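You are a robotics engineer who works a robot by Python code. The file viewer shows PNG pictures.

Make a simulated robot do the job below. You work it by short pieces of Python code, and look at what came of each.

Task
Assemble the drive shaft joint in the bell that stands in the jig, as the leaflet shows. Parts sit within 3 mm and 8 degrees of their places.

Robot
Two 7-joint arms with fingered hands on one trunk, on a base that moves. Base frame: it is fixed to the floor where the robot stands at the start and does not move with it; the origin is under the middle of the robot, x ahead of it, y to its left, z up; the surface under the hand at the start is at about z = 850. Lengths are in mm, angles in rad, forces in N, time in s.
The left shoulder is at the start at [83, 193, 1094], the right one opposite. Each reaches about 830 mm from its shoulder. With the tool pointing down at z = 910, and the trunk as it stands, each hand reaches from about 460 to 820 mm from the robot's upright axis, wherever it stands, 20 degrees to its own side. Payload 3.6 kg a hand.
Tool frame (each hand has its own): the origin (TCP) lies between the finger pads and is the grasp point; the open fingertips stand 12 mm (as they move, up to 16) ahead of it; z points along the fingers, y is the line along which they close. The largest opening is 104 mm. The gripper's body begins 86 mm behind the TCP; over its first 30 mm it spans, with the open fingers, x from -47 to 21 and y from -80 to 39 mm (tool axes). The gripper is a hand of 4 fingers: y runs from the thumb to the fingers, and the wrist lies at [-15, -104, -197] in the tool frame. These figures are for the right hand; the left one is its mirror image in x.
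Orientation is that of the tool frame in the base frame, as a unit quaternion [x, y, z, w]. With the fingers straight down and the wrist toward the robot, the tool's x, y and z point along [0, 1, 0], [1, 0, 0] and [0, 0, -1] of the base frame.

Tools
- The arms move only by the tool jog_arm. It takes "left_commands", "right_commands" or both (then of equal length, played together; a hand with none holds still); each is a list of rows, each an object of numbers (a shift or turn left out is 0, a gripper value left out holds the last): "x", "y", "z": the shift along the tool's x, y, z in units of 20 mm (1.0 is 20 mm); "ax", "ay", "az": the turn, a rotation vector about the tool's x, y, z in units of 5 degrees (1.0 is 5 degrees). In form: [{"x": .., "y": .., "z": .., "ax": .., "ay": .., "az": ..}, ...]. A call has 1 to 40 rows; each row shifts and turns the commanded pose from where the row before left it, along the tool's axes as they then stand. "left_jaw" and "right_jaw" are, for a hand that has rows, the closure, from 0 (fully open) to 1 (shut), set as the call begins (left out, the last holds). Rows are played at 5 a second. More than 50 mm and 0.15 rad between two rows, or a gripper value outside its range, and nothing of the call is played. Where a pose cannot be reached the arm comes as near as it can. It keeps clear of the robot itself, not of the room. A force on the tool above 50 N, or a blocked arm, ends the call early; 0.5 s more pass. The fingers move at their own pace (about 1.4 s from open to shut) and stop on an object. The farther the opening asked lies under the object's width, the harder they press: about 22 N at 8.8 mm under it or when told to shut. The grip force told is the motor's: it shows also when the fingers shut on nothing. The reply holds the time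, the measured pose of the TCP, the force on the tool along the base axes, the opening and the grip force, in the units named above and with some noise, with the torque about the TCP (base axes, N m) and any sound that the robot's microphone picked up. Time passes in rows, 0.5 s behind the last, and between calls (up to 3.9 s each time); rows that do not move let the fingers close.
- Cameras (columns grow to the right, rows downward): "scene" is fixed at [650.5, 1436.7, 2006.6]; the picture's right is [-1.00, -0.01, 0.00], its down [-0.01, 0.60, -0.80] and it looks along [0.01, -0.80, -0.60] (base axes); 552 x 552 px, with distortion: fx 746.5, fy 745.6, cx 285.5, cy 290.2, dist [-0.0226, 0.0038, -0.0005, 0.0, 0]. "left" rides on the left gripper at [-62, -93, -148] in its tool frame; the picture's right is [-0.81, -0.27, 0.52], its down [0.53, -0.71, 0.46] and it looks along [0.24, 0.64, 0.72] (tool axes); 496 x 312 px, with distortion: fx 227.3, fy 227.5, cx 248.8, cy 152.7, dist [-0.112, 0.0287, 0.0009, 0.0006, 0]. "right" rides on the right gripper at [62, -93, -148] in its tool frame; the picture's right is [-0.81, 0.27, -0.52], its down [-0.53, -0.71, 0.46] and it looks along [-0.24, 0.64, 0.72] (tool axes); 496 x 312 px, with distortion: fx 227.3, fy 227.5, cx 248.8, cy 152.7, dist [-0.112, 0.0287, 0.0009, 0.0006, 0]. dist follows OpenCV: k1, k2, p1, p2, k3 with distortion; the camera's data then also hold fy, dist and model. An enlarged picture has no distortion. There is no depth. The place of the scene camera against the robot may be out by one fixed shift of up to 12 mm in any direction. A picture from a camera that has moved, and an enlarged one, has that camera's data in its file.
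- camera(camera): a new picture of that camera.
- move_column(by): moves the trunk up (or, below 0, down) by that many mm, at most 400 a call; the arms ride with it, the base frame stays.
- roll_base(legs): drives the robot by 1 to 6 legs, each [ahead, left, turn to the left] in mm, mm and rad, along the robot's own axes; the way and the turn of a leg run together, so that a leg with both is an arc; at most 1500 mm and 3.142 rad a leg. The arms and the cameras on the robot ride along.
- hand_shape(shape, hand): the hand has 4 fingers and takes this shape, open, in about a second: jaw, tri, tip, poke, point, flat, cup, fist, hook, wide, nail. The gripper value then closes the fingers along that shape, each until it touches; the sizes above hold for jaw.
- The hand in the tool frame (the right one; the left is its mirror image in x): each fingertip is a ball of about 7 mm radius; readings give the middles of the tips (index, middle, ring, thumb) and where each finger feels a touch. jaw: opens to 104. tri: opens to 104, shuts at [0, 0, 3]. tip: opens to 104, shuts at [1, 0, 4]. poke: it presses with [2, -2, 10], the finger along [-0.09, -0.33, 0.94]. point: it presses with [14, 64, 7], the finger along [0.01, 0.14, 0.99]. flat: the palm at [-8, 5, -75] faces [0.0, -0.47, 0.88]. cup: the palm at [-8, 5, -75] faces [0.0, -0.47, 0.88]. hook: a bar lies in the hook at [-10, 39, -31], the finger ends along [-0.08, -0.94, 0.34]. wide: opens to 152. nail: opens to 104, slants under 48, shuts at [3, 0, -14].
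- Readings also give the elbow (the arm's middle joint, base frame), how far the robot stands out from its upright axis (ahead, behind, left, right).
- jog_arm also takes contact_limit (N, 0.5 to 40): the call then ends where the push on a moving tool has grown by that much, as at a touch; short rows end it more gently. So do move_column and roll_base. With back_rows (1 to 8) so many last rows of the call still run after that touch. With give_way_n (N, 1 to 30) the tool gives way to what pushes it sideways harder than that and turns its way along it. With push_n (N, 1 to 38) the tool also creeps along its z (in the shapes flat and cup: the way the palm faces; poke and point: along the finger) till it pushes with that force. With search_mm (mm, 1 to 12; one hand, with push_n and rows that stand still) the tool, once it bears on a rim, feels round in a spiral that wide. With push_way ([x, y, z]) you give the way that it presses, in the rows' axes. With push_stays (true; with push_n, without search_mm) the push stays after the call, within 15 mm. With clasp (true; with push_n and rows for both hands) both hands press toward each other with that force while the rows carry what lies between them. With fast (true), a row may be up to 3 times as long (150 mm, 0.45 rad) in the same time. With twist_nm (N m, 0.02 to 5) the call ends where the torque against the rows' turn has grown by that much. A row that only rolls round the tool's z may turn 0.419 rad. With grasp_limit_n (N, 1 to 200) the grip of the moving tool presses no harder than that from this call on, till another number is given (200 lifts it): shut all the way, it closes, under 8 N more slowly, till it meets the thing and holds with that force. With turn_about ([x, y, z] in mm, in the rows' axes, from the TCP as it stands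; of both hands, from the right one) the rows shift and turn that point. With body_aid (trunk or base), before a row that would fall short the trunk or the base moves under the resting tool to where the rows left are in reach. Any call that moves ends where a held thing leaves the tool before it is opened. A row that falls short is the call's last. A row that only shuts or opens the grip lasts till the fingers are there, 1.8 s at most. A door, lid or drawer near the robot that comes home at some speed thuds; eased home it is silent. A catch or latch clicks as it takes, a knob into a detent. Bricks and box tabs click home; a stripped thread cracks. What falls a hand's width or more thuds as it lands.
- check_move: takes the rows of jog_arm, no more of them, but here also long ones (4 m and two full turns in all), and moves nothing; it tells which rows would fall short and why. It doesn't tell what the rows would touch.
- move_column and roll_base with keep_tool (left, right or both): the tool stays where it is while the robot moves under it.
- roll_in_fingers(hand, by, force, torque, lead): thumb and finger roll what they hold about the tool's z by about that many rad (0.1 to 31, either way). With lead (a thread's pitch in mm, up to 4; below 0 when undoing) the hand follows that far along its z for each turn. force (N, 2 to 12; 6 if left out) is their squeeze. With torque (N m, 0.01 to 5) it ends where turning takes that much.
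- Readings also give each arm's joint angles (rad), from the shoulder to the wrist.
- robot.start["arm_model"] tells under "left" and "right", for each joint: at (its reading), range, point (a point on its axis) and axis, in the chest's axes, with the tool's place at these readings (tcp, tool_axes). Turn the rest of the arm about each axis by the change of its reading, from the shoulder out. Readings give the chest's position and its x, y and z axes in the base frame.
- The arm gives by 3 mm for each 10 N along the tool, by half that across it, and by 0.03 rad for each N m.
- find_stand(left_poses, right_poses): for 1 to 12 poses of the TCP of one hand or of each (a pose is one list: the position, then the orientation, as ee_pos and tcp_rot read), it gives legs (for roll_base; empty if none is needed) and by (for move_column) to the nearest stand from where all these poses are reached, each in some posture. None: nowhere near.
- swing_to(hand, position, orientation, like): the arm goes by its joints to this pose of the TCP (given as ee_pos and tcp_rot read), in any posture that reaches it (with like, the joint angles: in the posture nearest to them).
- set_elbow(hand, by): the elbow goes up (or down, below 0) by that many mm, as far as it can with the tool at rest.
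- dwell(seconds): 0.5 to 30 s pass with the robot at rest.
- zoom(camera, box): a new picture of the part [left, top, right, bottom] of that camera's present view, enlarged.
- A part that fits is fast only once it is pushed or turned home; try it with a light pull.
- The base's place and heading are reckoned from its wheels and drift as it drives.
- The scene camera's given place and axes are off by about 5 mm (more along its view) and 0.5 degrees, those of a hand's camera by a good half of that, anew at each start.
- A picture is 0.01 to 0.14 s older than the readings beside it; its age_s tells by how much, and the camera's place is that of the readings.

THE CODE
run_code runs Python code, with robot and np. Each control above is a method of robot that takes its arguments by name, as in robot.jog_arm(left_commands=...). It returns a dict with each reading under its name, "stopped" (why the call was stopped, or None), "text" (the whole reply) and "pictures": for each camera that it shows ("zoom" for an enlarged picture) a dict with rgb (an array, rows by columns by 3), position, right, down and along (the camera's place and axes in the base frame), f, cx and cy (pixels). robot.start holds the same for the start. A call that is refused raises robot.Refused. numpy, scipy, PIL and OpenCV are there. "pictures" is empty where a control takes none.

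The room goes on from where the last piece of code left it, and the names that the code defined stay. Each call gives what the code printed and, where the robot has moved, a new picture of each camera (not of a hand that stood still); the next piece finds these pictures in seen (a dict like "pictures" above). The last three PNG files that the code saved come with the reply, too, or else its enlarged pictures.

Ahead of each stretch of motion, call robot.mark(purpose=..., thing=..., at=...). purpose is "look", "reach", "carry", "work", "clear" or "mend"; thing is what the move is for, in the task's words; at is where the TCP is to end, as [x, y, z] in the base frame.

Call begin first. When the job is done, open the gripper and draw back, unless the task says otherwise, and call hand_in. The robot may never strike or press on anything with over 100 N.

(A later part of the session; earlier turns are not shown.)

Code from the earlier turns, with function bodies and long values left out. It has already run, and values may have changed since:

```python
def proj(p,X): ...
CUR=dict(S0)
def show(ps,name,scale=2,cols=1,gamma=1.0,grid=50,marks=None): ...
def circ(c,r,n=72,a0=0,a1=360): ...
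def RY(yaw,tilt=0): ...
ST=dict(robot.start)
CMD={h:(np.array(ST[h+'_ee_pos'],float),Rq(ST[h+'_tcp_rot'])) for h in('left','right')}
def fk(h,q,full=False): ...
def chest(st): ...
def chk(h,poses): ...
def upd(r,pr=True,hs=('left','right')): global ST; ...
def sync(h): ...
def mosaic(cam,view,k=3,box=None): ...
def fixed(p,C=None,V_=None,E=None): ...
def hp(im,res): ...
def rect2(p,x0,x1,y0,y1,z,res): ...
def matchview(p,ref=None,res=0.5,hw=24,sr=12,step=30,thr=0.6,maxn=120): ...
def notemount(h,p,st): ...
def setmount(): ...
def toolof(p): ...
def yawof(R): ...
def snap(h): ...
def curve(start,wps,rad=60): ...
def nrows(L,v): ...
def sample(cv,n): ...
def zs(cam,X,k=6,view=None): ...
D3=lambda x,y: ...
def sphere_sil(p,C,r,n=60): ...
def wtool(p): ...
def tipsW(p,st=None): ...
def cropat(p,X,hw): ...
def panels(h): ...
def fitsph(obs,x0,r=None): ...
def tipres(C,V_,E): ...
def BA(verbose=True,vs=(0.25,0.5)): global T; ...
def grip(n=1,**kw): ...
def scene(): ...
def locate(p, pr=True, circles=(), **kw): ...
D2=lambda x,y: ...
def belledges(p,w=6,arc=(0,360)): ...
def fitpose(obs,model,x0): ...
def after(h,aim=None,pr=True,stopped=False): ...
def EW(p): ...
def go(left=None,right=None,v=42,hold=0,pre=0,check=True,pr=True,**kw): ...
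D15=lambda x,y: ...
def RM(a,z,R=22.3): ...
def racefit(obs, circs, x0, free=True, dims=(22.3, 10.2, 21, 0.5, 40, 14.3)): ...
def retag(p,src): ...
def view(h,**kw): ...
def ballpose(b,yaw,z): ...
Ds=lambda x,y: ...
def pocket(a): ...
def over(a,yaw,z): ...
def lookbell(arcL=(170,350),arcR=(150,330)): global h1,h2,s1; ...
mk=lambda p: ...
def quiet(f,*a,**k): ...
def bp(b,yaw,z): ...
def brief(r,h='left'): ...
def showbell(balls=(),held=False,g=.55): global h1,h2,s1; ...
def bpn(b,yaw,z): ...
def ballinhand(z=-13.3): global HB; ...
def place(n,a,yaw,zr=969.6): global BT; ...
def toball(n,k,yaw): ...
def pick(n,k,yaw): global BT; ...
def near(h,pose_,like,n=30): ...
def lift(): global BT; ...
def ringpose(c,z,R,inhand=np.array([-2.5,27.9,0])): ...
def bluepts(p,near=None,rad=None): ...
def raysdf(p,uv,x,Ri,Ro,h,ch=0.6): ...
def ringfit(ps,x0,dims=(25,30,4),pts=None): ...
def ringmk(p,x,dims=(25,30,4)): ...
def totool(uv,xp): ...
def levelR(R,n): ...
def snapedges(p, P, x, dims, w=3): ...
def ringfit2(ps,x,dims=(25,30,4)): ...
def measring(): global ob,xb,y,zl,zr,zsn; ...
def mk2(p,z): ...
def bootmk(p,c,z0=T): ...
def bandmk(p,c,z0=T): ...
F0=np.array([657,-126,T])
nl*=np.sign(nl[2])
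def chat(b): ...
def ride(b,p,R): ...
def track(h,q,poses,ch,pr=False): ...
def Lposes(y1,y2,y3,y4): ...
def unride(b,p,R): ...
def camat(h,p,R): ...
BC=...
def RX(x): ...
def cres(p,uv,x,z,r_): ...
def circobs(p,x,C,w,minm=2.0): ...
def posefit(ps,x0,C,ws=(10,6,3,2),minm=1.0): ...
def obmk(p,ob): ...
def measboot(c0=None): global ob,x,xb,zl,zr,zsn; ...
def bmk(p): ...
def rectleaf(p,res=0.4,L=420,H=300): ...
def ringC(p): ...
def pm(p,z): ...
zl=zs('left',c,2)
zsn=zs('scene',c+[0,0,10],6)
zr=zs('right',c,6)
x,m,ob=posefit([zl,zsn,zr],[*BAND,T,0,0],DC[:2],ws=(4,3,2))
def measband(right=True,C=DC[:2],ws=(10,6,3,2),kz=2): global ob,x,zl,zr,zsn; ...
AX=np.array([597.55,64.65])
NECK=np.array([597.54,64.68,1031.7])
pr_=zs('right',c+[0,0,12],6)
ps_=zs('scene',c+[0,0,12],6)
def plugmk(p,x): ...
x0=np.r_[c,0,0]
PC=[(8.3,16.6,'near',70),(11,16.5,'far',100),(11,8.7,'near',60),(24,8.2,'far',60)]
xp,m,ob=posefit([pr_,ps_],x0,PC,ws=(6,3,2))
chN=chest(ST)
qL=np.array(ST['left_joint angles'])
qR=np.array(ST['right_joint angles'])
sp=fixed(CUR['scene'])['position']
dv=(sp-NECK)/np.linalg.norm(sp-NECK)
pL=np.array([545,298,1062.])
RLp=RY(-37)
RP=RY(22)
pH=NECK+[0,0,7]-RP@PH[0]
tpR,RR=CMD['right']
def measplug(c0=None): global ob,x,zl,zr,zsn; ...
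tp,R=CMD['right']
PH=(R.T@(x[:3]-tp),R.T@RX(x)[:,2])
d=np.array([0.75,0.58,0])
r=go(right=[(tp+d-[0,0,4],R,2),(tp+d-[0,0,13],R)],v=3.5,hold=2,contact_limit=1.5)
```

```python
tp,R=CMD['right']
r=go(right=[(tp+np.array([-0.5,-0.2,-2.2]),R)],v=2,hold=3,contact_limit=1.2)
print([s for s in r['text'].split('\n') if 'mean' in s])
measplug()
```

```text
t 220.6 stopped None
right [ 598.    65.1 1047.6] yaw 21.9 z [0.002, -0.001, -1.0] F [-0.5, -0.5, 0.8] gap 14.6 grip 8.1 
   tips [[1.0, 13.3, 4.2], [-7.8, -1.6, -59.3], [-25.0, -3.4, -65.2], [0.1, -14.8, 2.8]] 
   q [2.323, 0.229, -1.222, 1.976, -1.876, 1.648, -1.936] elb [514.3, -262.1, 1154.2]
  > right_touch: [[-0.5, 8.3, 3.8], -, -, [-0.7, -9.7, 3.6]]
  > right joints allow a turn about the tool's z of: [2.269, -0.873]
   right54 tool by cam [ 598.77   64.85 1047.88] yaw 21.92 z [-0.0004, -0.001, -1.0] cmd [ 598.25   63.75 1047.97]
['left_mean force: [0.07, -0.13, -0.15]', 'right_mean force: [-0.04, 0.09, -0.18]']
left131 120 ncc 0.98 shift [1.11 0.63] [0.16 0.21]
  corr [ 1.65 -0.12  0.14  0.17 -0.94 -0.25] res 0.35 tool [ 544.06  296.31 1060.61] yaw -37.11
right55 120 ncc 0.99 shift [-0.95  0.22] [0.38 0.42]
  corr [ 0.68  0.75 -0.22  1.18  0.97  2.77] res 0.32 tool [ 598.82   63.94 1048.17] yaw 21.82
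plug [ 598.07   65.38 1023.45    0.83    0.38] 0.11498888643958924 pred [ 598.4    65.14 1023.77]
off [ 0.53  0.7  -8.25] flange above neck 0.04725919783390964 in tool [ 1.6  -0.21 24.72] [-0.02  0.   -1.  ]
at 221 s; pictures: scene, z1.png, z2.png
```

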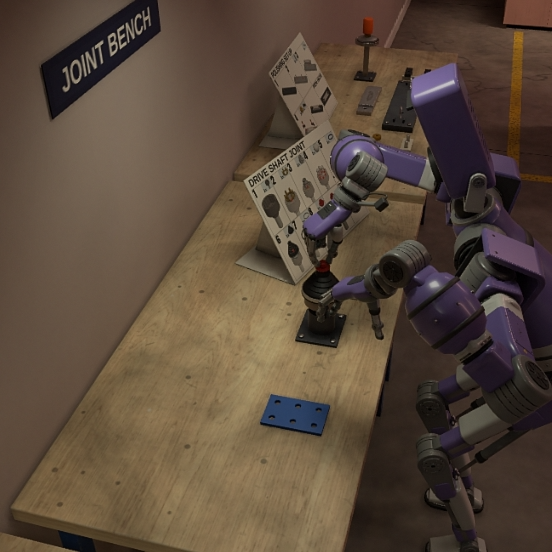

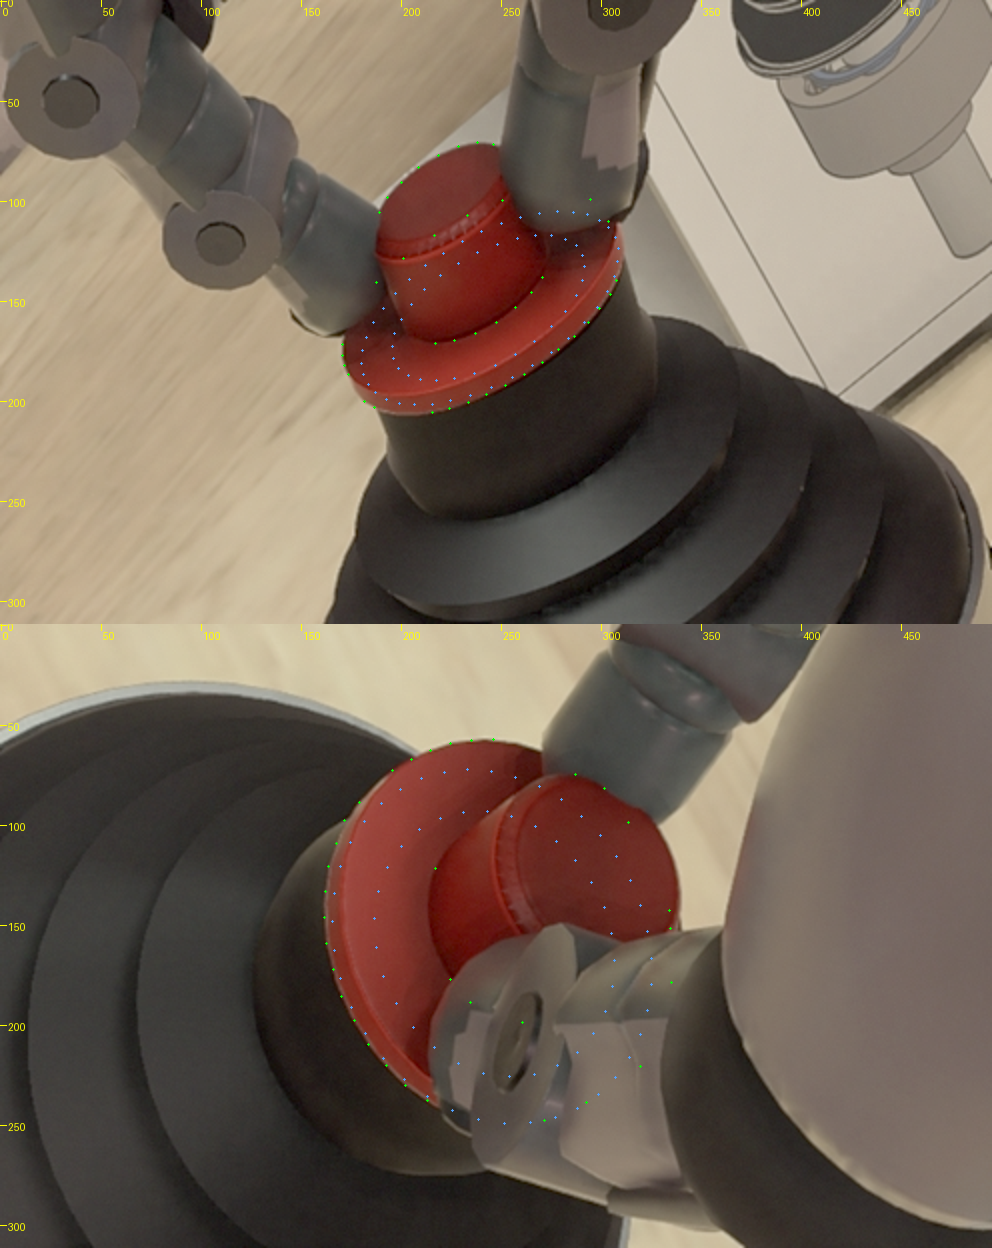

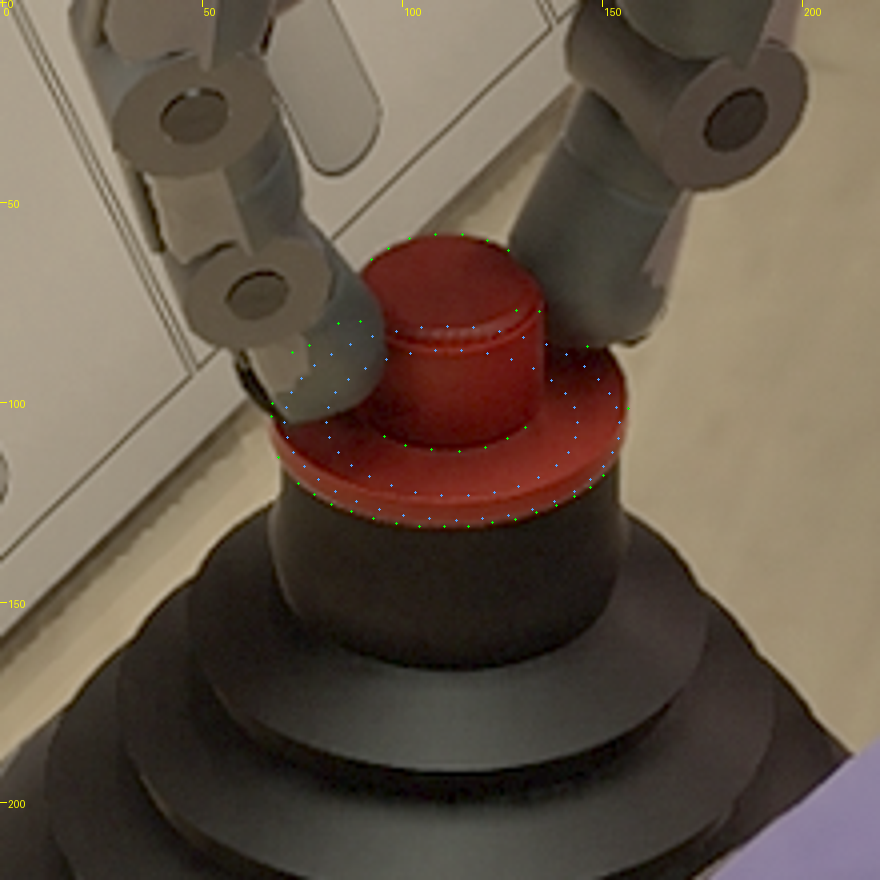

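```python
tp,R=CMD['right']
robot.mark(purpose='work',thing='red plug',at=tp.round(1).tolist())
r=upd(robot.jog_arm(right_commands=[{}]*6,right_jaw=1.0,grasp_limit_n=14,push_n=10),True,['right'])
print([s for s in r['text'].split('\n') if 'mean' in s])
measplug([597.6,64.7,1023.4])
```

```text
t 222.1 stopped None
right [ 597.2   64.6 1045.4] yaw 21.8 z [0.006, 0.006, -1.0] F [-0.2, -1.5, 9.0] gap 13.6 grip 14.4 
   tips [[1.1, 12.0, 3.4], [-7.8, -2.0, -58.5], [-25.0, -3.4, -65.2], [0.1, -14.8, 2.8]] 
   q [2.318, 0.232, -1.225, 1.984, -1.883, 1.644, -1.93] elb [516.0, -264.1, 1155.4]
  > right_touch: [[0.5, 8.3, 4.4], -, -, [-0.5, -9.9, 2.8]]
  > right joints allow a turn about the tool's z of: [2.269, -0.873]
  > heard: snap
['left_mean force: [0.02, 0.24, -0.02]', 'right_mean force: [-0.81, -1.07, 8.57]']
left132 120 ncc 0.98 shift [1.14 0.69] [0.13 0.18]
  corr [ 1.62 -0.26 -0.03 -0.05 -0.83 -0.35] res 0.35 tool [ 543.54  296.19 1060.83] yaw -37.10
right56 120 ncc 0.99 shift [1.31 1.19] [0.35 0.35]
  corr [-0.77  1.64  0.58  0.48  0.33  0.39] res 0.3 tool [ 598.3    63.67 1046.32] yaw 21.79
plug [ 597.82   65.   1022.61    1.12   -0.7 ] 0.10819627811493417 pred [ 597.6   64.7 1023.4]
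off [ 0.28  0.32 -9.09] flange above neck -0.7908674259385862 in tool [ 1.36 -0.1  23.72] [-0.01 -0.01 -1.  ]
at 222 s; pictures: scene, z1.png, z2.png
```

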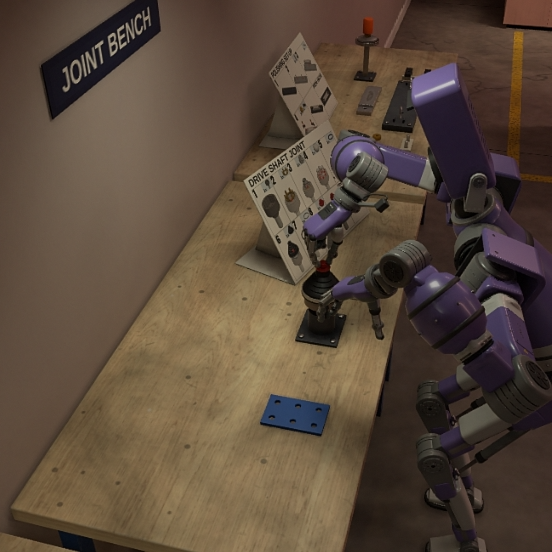

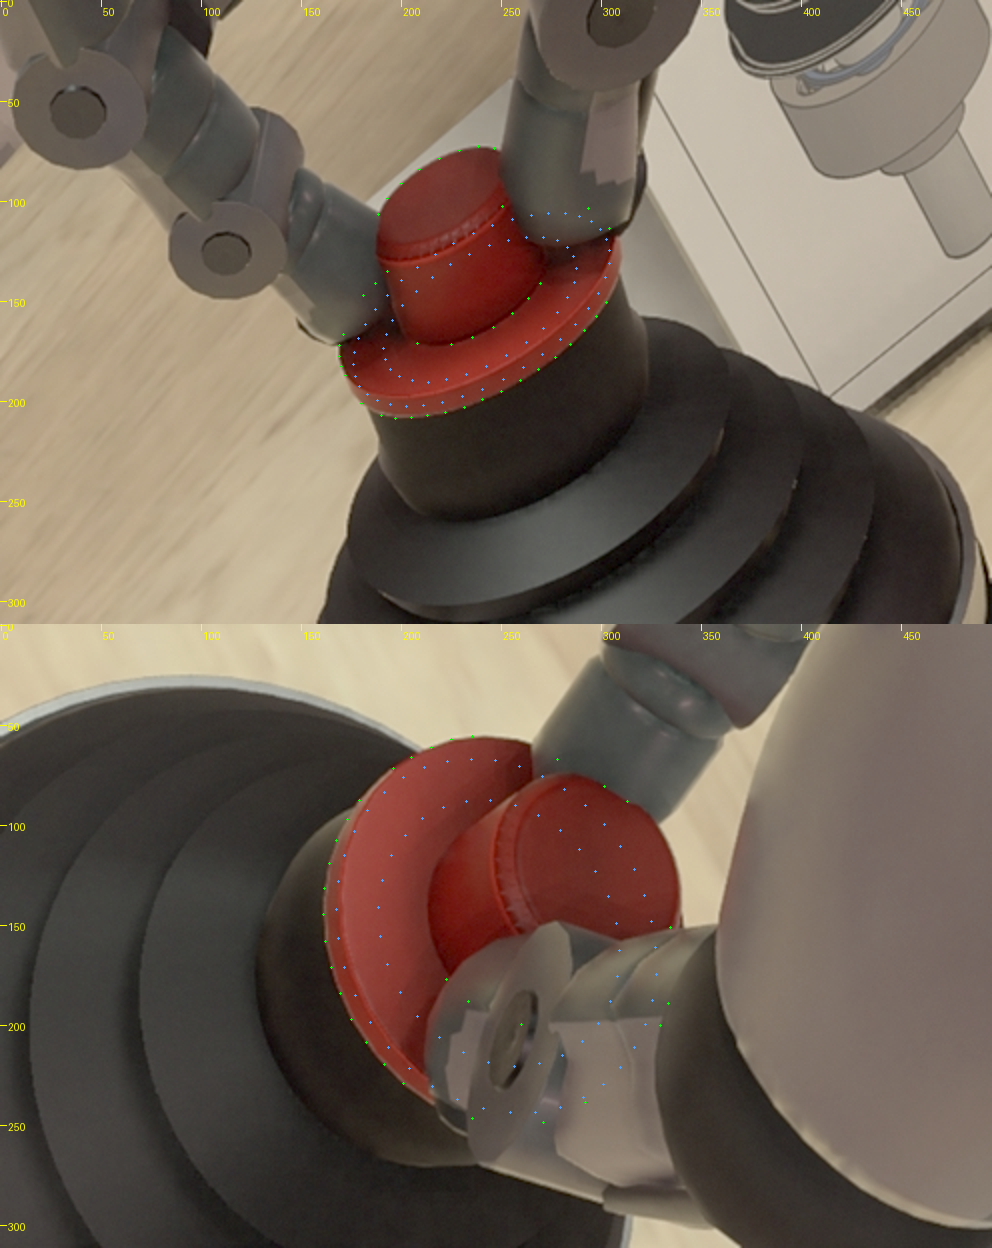

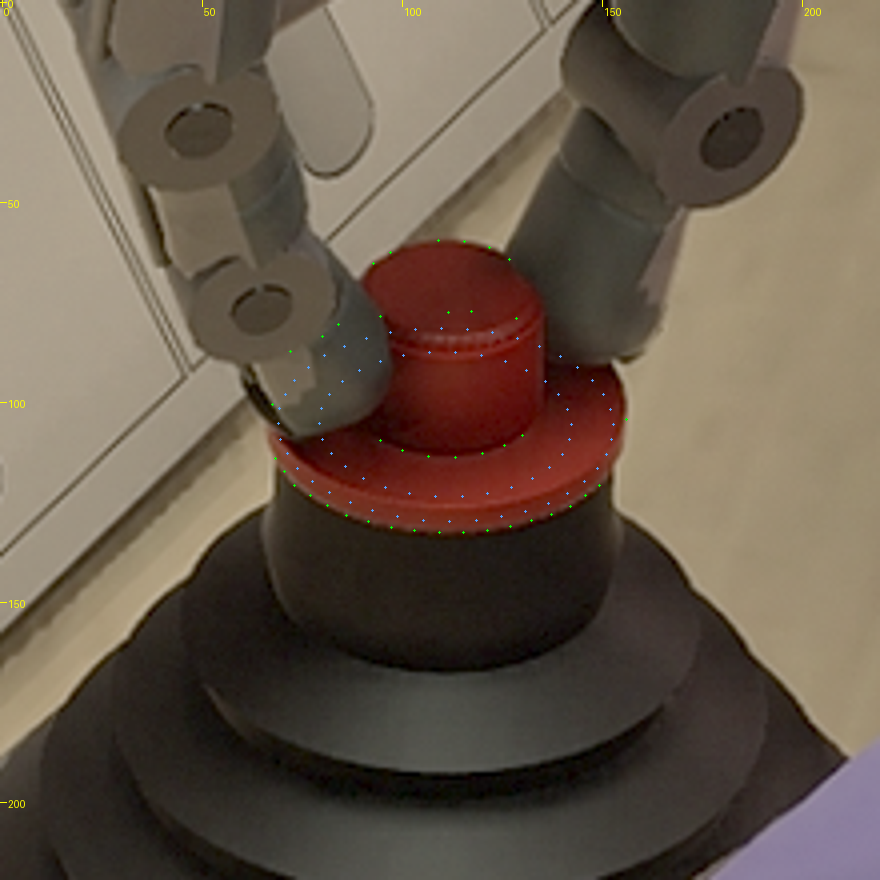

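```python
tp,R=CMD['right']
robot.mark(purpose='work',thing='red plug',at=(tp+[0,0,5]).round(1).tolist())
def state(tag_=''):
    scene(); view('left')
    zl=zs('left',np.array([*AX,990.]),2.4); zsn=zs('scene',np.array([*AX,985.]),6)
    xb,m,ob=posefit([zl,zsn],[*AX,963.7,0,0],[BC[0]]+BC[2:5],ws=(8,5,3,2)); print('boot',xb,m)
    show([zl],'z1.png',2,gamma=0.6,marks=[obmk(zl,ob)]); show([zsn],'z2.png',1.8,gamma=0.6,marks=[obmk(zsn,ob)])
    return xb
r=go(right=[(tp+[0,0,6.5],R)],v=3,hold=3,right_jaw=1.0,grasp_limit_n=20)
print([s for s in r['text'].split('\n') if 'mean' in s])
state()
```

```text
t 223.7 stopped None
right [ 597.9   65.6 1048.3] yaw 21.9 z [0.002, -0.001, -1.0] F [0.3, 0.1, -1.6] gap 12.0 grip 19.6 
   tips [[0.0, 11.4, 3.7], [-7.8, -2.0, -58.5], [-25.0, -3.4, -65.2], [0.1, -14.8, 2.8]] 
   q [2.321, 0.23, -1.223, 1.981, -1.878, 1.646, -1.934] elb [514.4, -264.0, 1156.7]
  > right_touch: [[0.4, 7.6, 4.8], -, -, [-0.5, -9.6, 3.3]]
  > right joints allow a turn about the tool's z of: [2.269, -0.873]
   right57 tool by cam [ 598.88   64.51 1046.07] yaw 21.93 z [-0.0003, -0.0001, -1.0] cmd [ 598.3    63.67 1052.82]
['left_mean force: [0.39, 0.0, -0.25]', 'right_mean force: [0.25, -0.18, -1.85]']
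left133 120 ncc 0.98 shift [1.09 0.61] [0.14 0.18]
  corr [ 1.47 -0.18  0.04 -0.   -0.68 -0.39] res 0.36 tool [ 544.2   296.26 1060.76] yaw -37.12
boot [597.48  65.01 963.65   0.2   -0.12] 0.08461132116701917
at 224 s; pictures: scene, z1.png, z2.png
```

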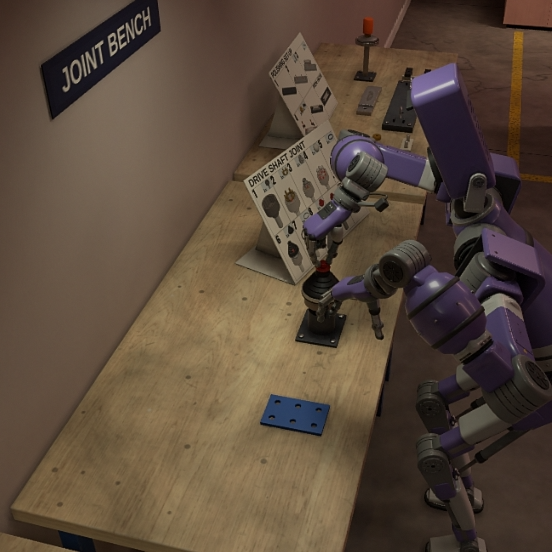

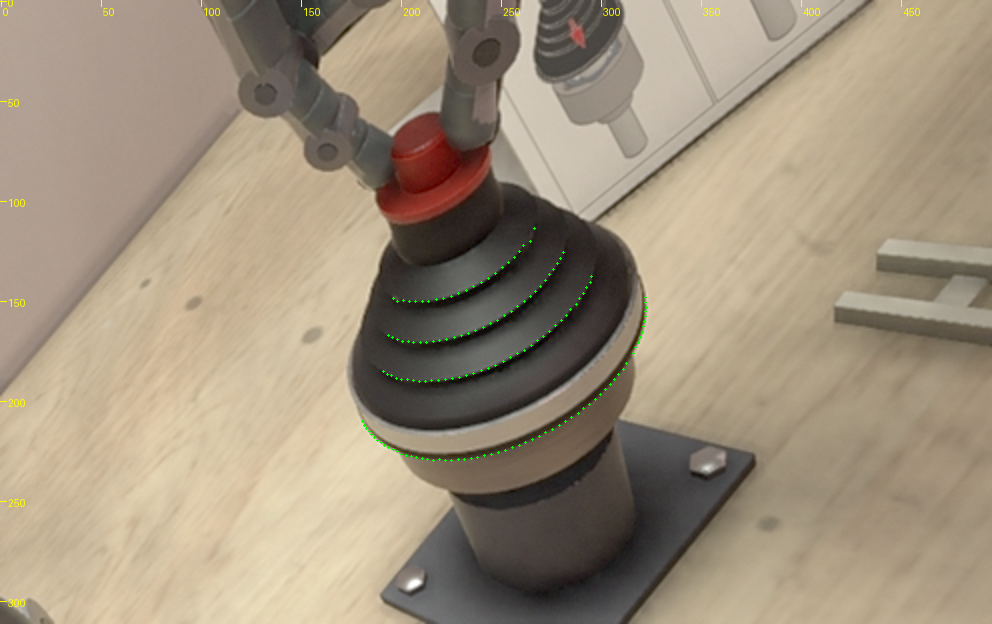

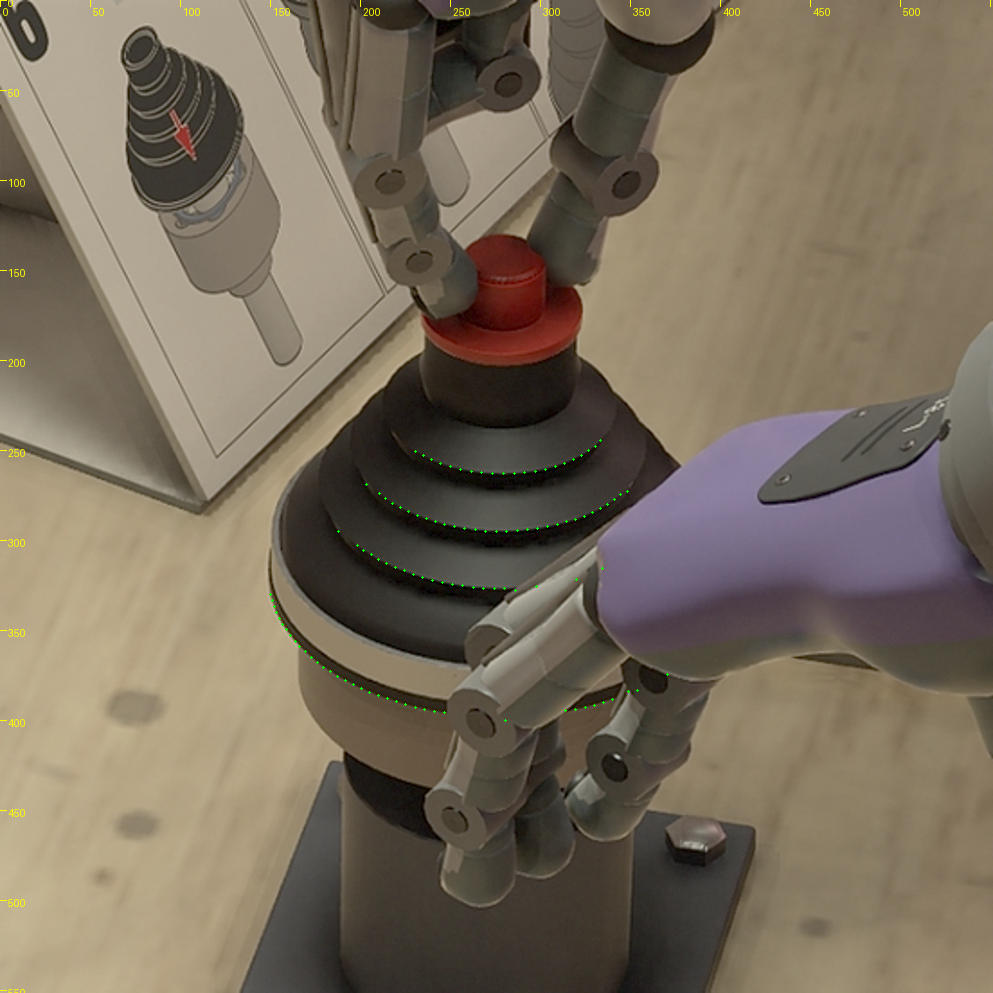

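```python
tp,R=CMD['right']
r=go(right=[(tp+[0,0,5.5],R)],v=3,hold=3)
print([s for s in r['text'].split('\n') if 'mean' in s])
state()
```

```text
t 225.2 stopped None
right [ 598.6   65.9 1053.5] yaw 21.9 z [0.002, -0.001, -1.0] F [0.2, 0.1, -0.2] gap 11.9 grip 19.8 
   tips [[1.6, 12.4, 4.2], [-7.8, -2.0, -58.5], [-25.0, -3.4, -65.2], [0.1, -14.8, 2.8]] 
   q [2.334, 0.227, -1.215, 1.969, -1.864, 1.653, -1.941] elb [512.5, -263.4, 1160.1]
  > right_touch: [[0.4, 8.6, 4.3], -, -, [0.9, -10.4, 3.1]]
  > right joints allow a turn about the tool's z of: [2.269, -0.873]
  > heard: pop
   right58 tool by cam [ 599.18   64.05 1054.11] yaw 21.90 z [0.0011, 0.0007, -1.0] cmd [ 598.3    63.67 1058.32]
['left_mean force: [-0.18, 0.03, 0.21]', 'right_mean force: [-0.18, -0.08, -0.18]']
left134 120 ncc 0.98 shift [1.03 0.64] [0.14 0.18]
  corr [ 1.59 -0.16  0.1   0.15 -0.99 -0.33] res 0.31 tool [ 544.08  296.32 1060.58] yaw -37.11
boot [597.47  65.07 963.62   0.24  -0.18] 0.08656728144222958
at 225 s; pictures: scene, right, z1.png, z2.png
```

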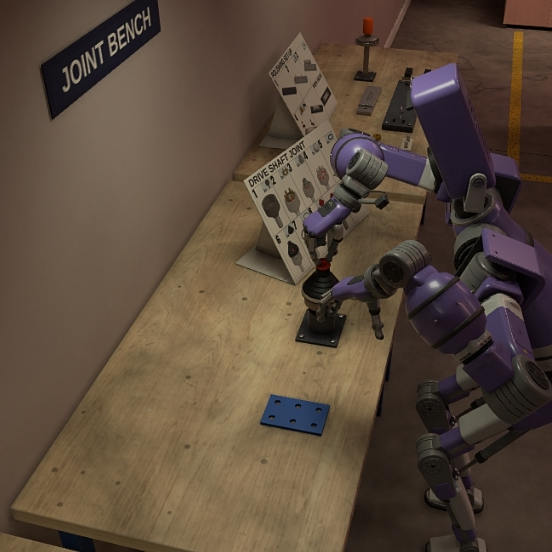

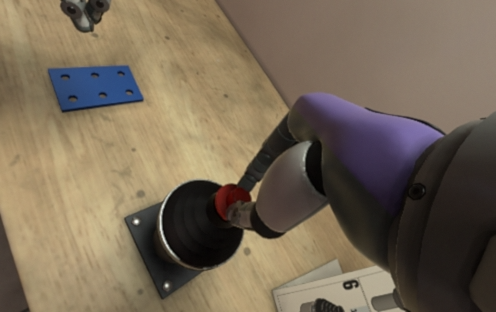

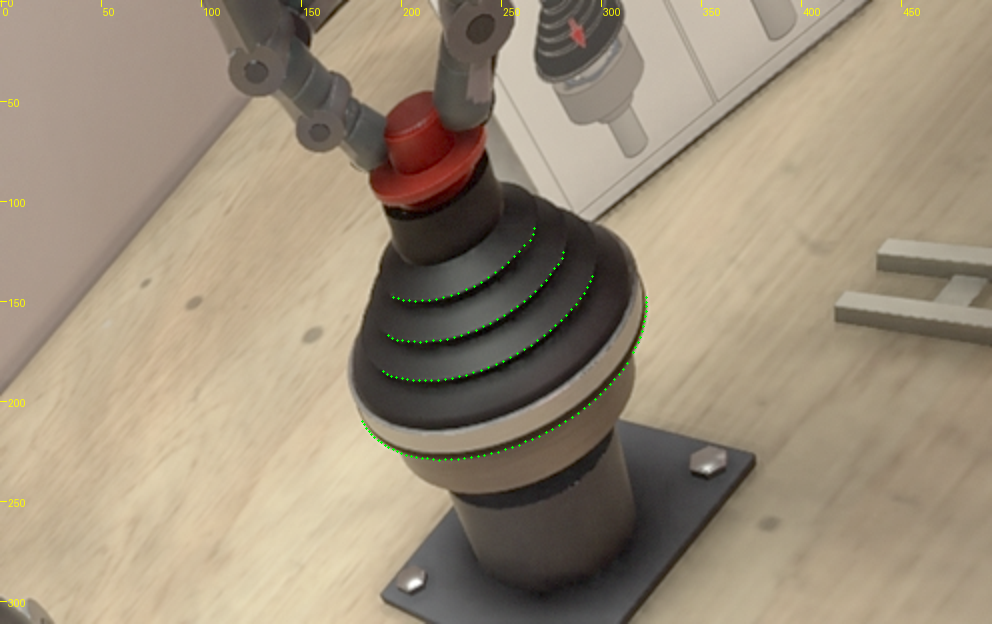

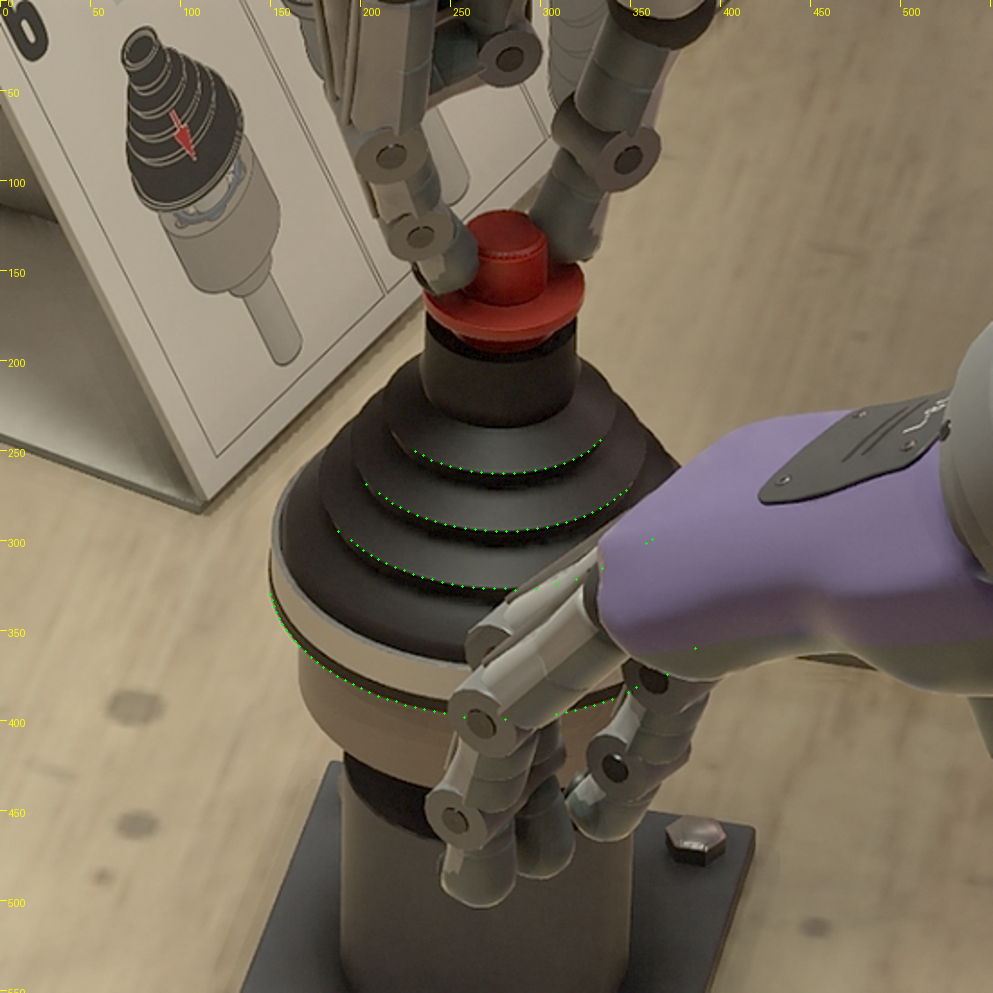

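```python
view('right'); view('left')
tpR,RR=CMD['right']; tpL,RL_=CMD['left']
pR=np.array([585,-165,1078.]); RRp=RY(30)
print(proj(camat('right',pR,RRp),np.array([[*AX,965],[*AX,1035],[560,100,965]])).round(0), ((pR-F0)@nl).round(0))
RG=RY(-44,0); pG=np.array([*AX,963.7+66.0])-RG@np.array([2.5,-1.0,0])
robot.mark(purpose='mend',thing='black boot, to press the blue ring home',at=pG.round(1).tolist())
r=go(right=[(tpR+[0,0,28],RR,18),(pR,RRp)],v=36,pr=False,right_jaw=1.0,grasp_limit_n=10); brief(r,'right')
r=go(left=[(pG+[0,0,36],RG,30),(pG,RG)],v=36,hold=2,left_jaw=0.48)
scene(); view('left'); view('right')
tp,R=CMD['left']; print('neck in tool',R.T@(NECK-tp))
c=NECK-[0,0,20]; zl=zs('left',c,2.5); zsn=zs('scene',c,6); zr=zs('right',c,3)
show([zl,zr],'z1.png',2,gamma=0.6); show([zsn],'z2.png',1.8,gamma=0.6)
```

```text
right59 120 ncc 0.99 shift [0.83 0.53] [0.23 0.16]
  corr [-0.56  0.87 -0.14 -0.31  0.48  1.3 ] res 0.33 tool [ 598.36   63.68 1053.52] yaw 21.82
left135 120 ncc 0.98 shift [1.03 0.65] [0.14 0.17]
  corr [ 1.52 -0.17  0.06  0.13 -0.85 -0.32] res 0.35 tool [ 544.09  296.33 1060.63] yaw -37.11
[[118.  76.]
 [124.  34.]
 [ 78.  60.]] 157.0
  t 227.4 stop None F [0.0, -0.2, -0.6] gap 13.4 grip 10.0 ['right_touch: [[1.2, 7.9, 4.7], -, -, [0.6, -9.7, 3.4]]'] q [2.162, 0.93, -0.906, 2.135, -1.546, 1.59, -2.58]
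t 230.0 stopped None
left [ 592.5   63.6 1030.4] yaw -43.8 z [-0.004, -0.006, -1.0] F [-0.3, -0.6, 0.2] gap 54.3 grip 0.0 
   tips [[-6.3, 33.8, 4.2], [11.0, 34.2, 4.1], [26.8, 34.7, 1.1], [-0.1, -35.1, 2.7]] 
   q [2.395, 0.993, -1.328, 2.292, 1.56, -1.312, 0.73] elb [480.2, 421.5, 1148.5]
  > right_touch: [[1.6, 7.4, 3.3], -, -, [0.1, -9.8, 2.4]]
  > left joints allow a turn about the tool's z of: [3.491, -2.443]
   left136 tool by cam [ 596.23   63.14 1030.66] yaw -43.89 z [-0.0053, -0.0066, -1.0] cmd [ 596.53   62.16 1029.7 ]
left137 120 ncc 0.98 shift [-0.32  0.99] [0.08 0.16]
  corr [ 0.09 -0.63  0.47  0.35  0.12 -0.9 ] res 0.46 tool [ 596.53   62.34 1030.55] yaw -43.86
right61 120 ncc 0.99 shift [ 2.14 -0.31] [0.37 0.16]
  corr [-1.92  0.97 -0.28  0.61 -0.28  1.77] res 0.44 tool [ 587.78 -164.13 1077.91] yaw 30.10
neck in tool [ 2.37 -0.89 -1.17]
at 230 s; pictures: scene, right, left, z1.png, z2.png
```

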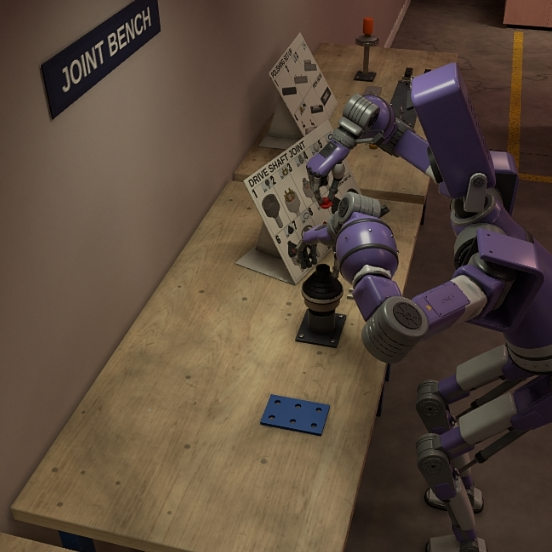

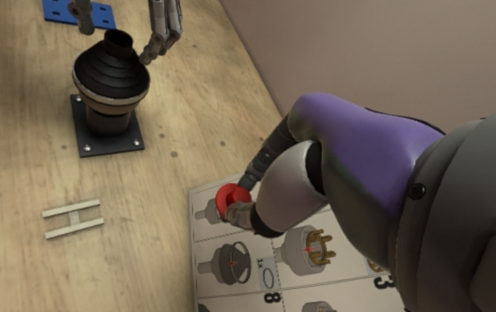

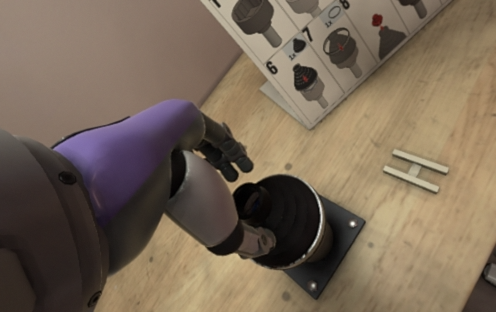

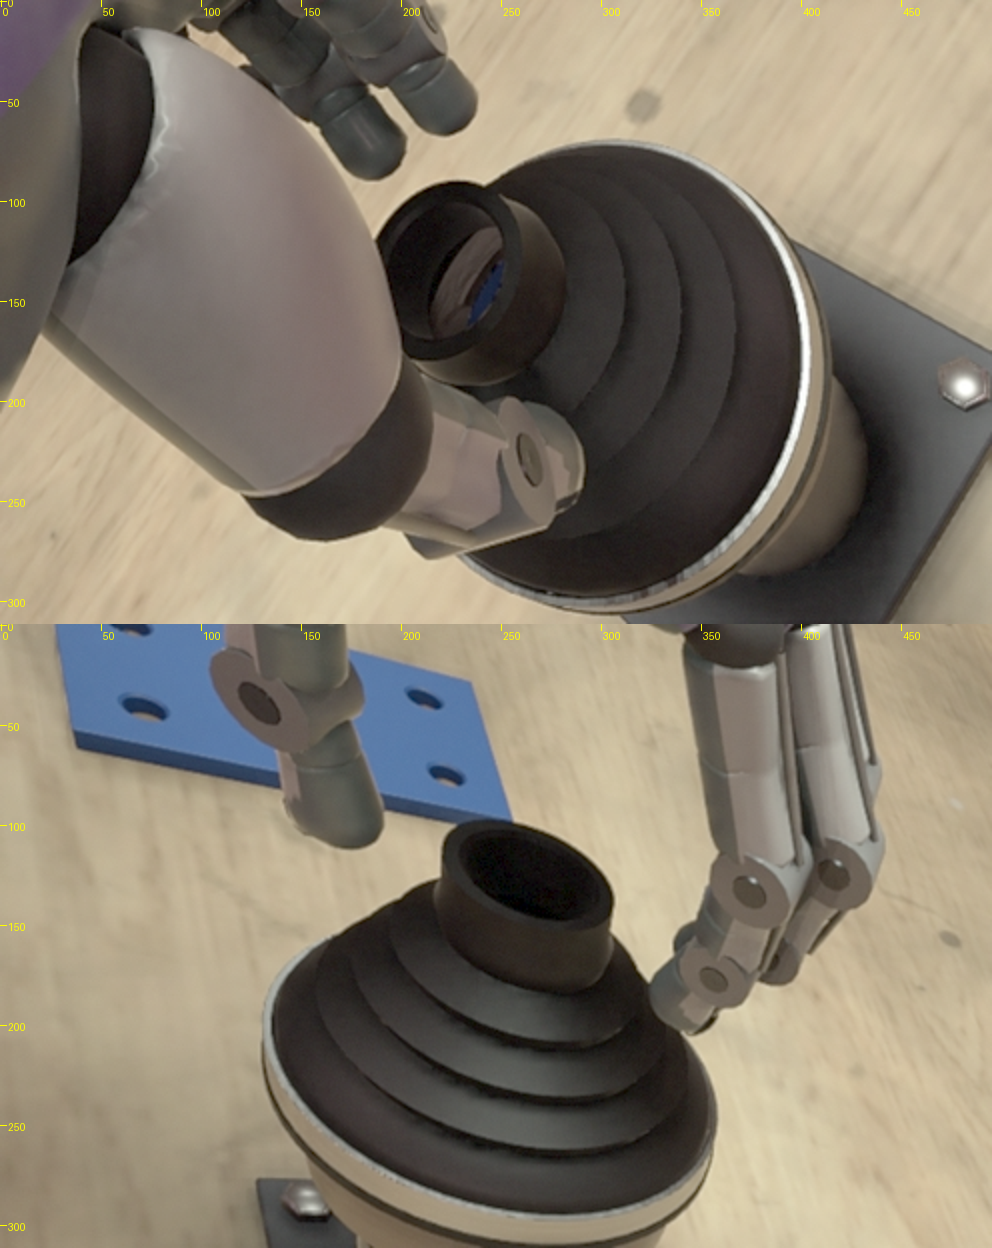

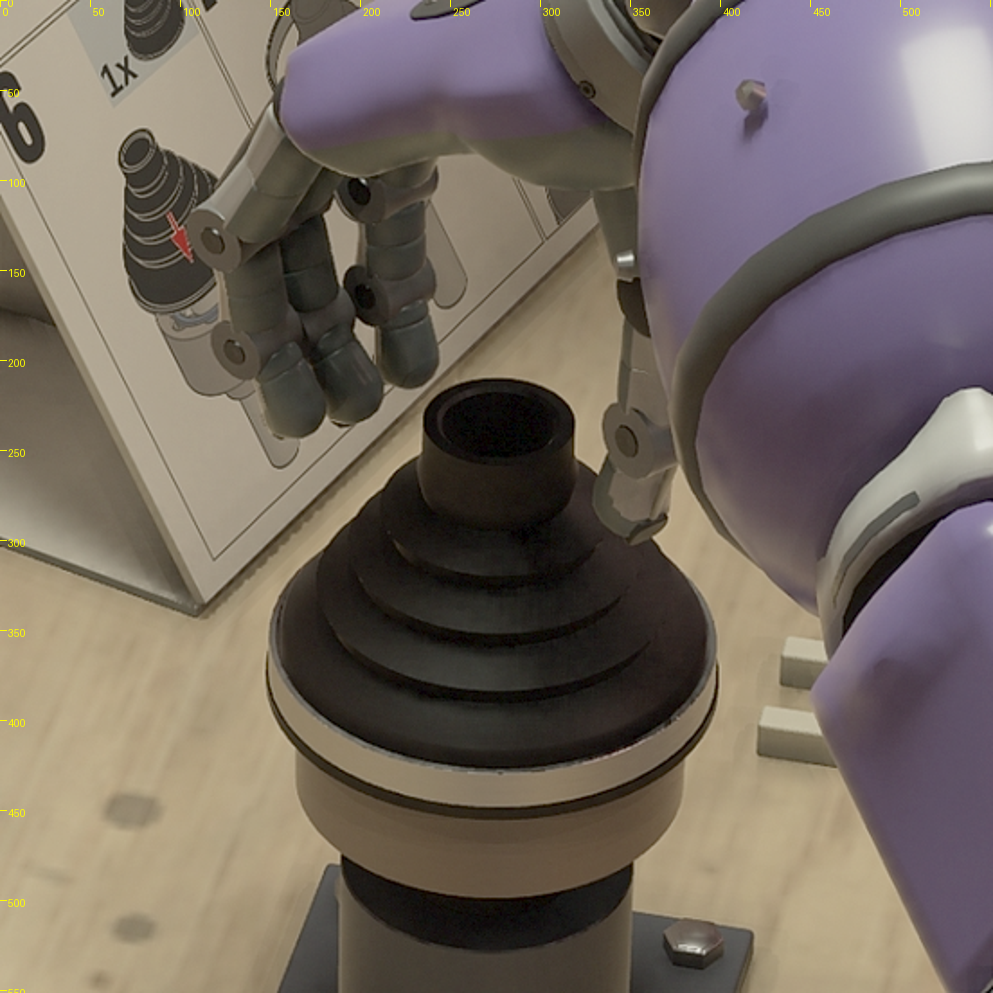

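```python
tp,R=CMD['left']
r=go(left=[(tp-[0,0,1.4],R)],v=8,hold=6,left_jaw=1.0,grasp_limit_n=20,pr=False); brief(r); print(r['left_fingertips'])
assert r['left_grasp_force']>12
r=go(left=[(tp+[0,0,6.6],R)],v=3,hold=2)
print([s for s in r['text'].split('\n') if 'mean' in s])
BH=(R.T@(np.array([*AX,963.7])-tp+[0,0,1.4]),R.T@np.array([0,0,1.]))
measboot([*AX,967.])
```

```text
t 231.9 stop None F [0.0, -0.8, 1.4] gap 22.6 grip 13.3 ['left_touch: [[-3.9, 14.4, 3.8], [8.2, 16.8, 8.8], -, [1.4, -16.1, 2.9]]'] q [2.393, 0.995, -1.33, 2.295, 1.555, -1.311, 0.733]
[[-6.7, 18.0, 3.9], [11.1, 19.6, 4.7], [27.4, 11.2, 0.9], [-1.2, -20.5, 2.7]]
t 233.5 stopped None
left [ 594.4   64.  1036.2] yaw -43.7 z [-0.003, -0.008, -1.0] F [0.5, -0.5, -0.7] gap 17.9 grip 14.2 
   tips [[-5.2, 13.5, 3.8], [11.1, 18.4, 4.0], [27.3, 9.2, 1.4], [-0.9, -17.6, 2.6]] 
   q [2.398, 0.995, -1.333, 2.288, 1.564, -1.309, 0.726] elb [477.9, 420.5, 1155.8]
  > left_touch: [[-4.5, 11.9, 3.8], [9.6, 14.8, 3.6], -, [-0.3, -15.1, 3.3]]
  > right_touch: [[0.0, 8.4, 3.7], -, -, [1.3, -8.6, 2.0]]
  > left joints allow a turn about the tool's z of: [3.491, -2.443]
  > heard: pop
   left139 tool by cam [ 598.52   62.92 1037.6 ] yaw -43.82 z [-0.0041, -0.0076, -1.0] cmd [ 596.53   62.34 1037.15]
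['left_mean force: [-0.07, -0.16, -1.17]', 'right_mean force: [-0.33, -0.21, 0.1]']
left140 120 ncc 0.98 shift [ 2.   -0.01] [0.08 0.12]
  corr [ 1.4   0.51 -1.07  0.5   0.41 -0.13] res 0.48 tool [ 596.68   62.99 1037.42] yaw -43.84
right62 120 ncc 0.99 shift [ 2.1  -0.29] [0.34 0.17]
  corr [-1.92  0.94 -0.26  0.59 -0.25  1.7 ] res 0.42 tool [ 587.69 -164.32 1077.91] yaw 30.10
boot [597.07  65.07 969.1   -1.55   2.22] 0.09387449813534354 pred [597.55  64.65 967.  ]
off [-0.41  0.46] in tool [ 2.38 -1.32 68.3 ] [ 0.04  0.01 -1.  ]
at 233 s; pictures: scene, left, z1.png, z2.png
```

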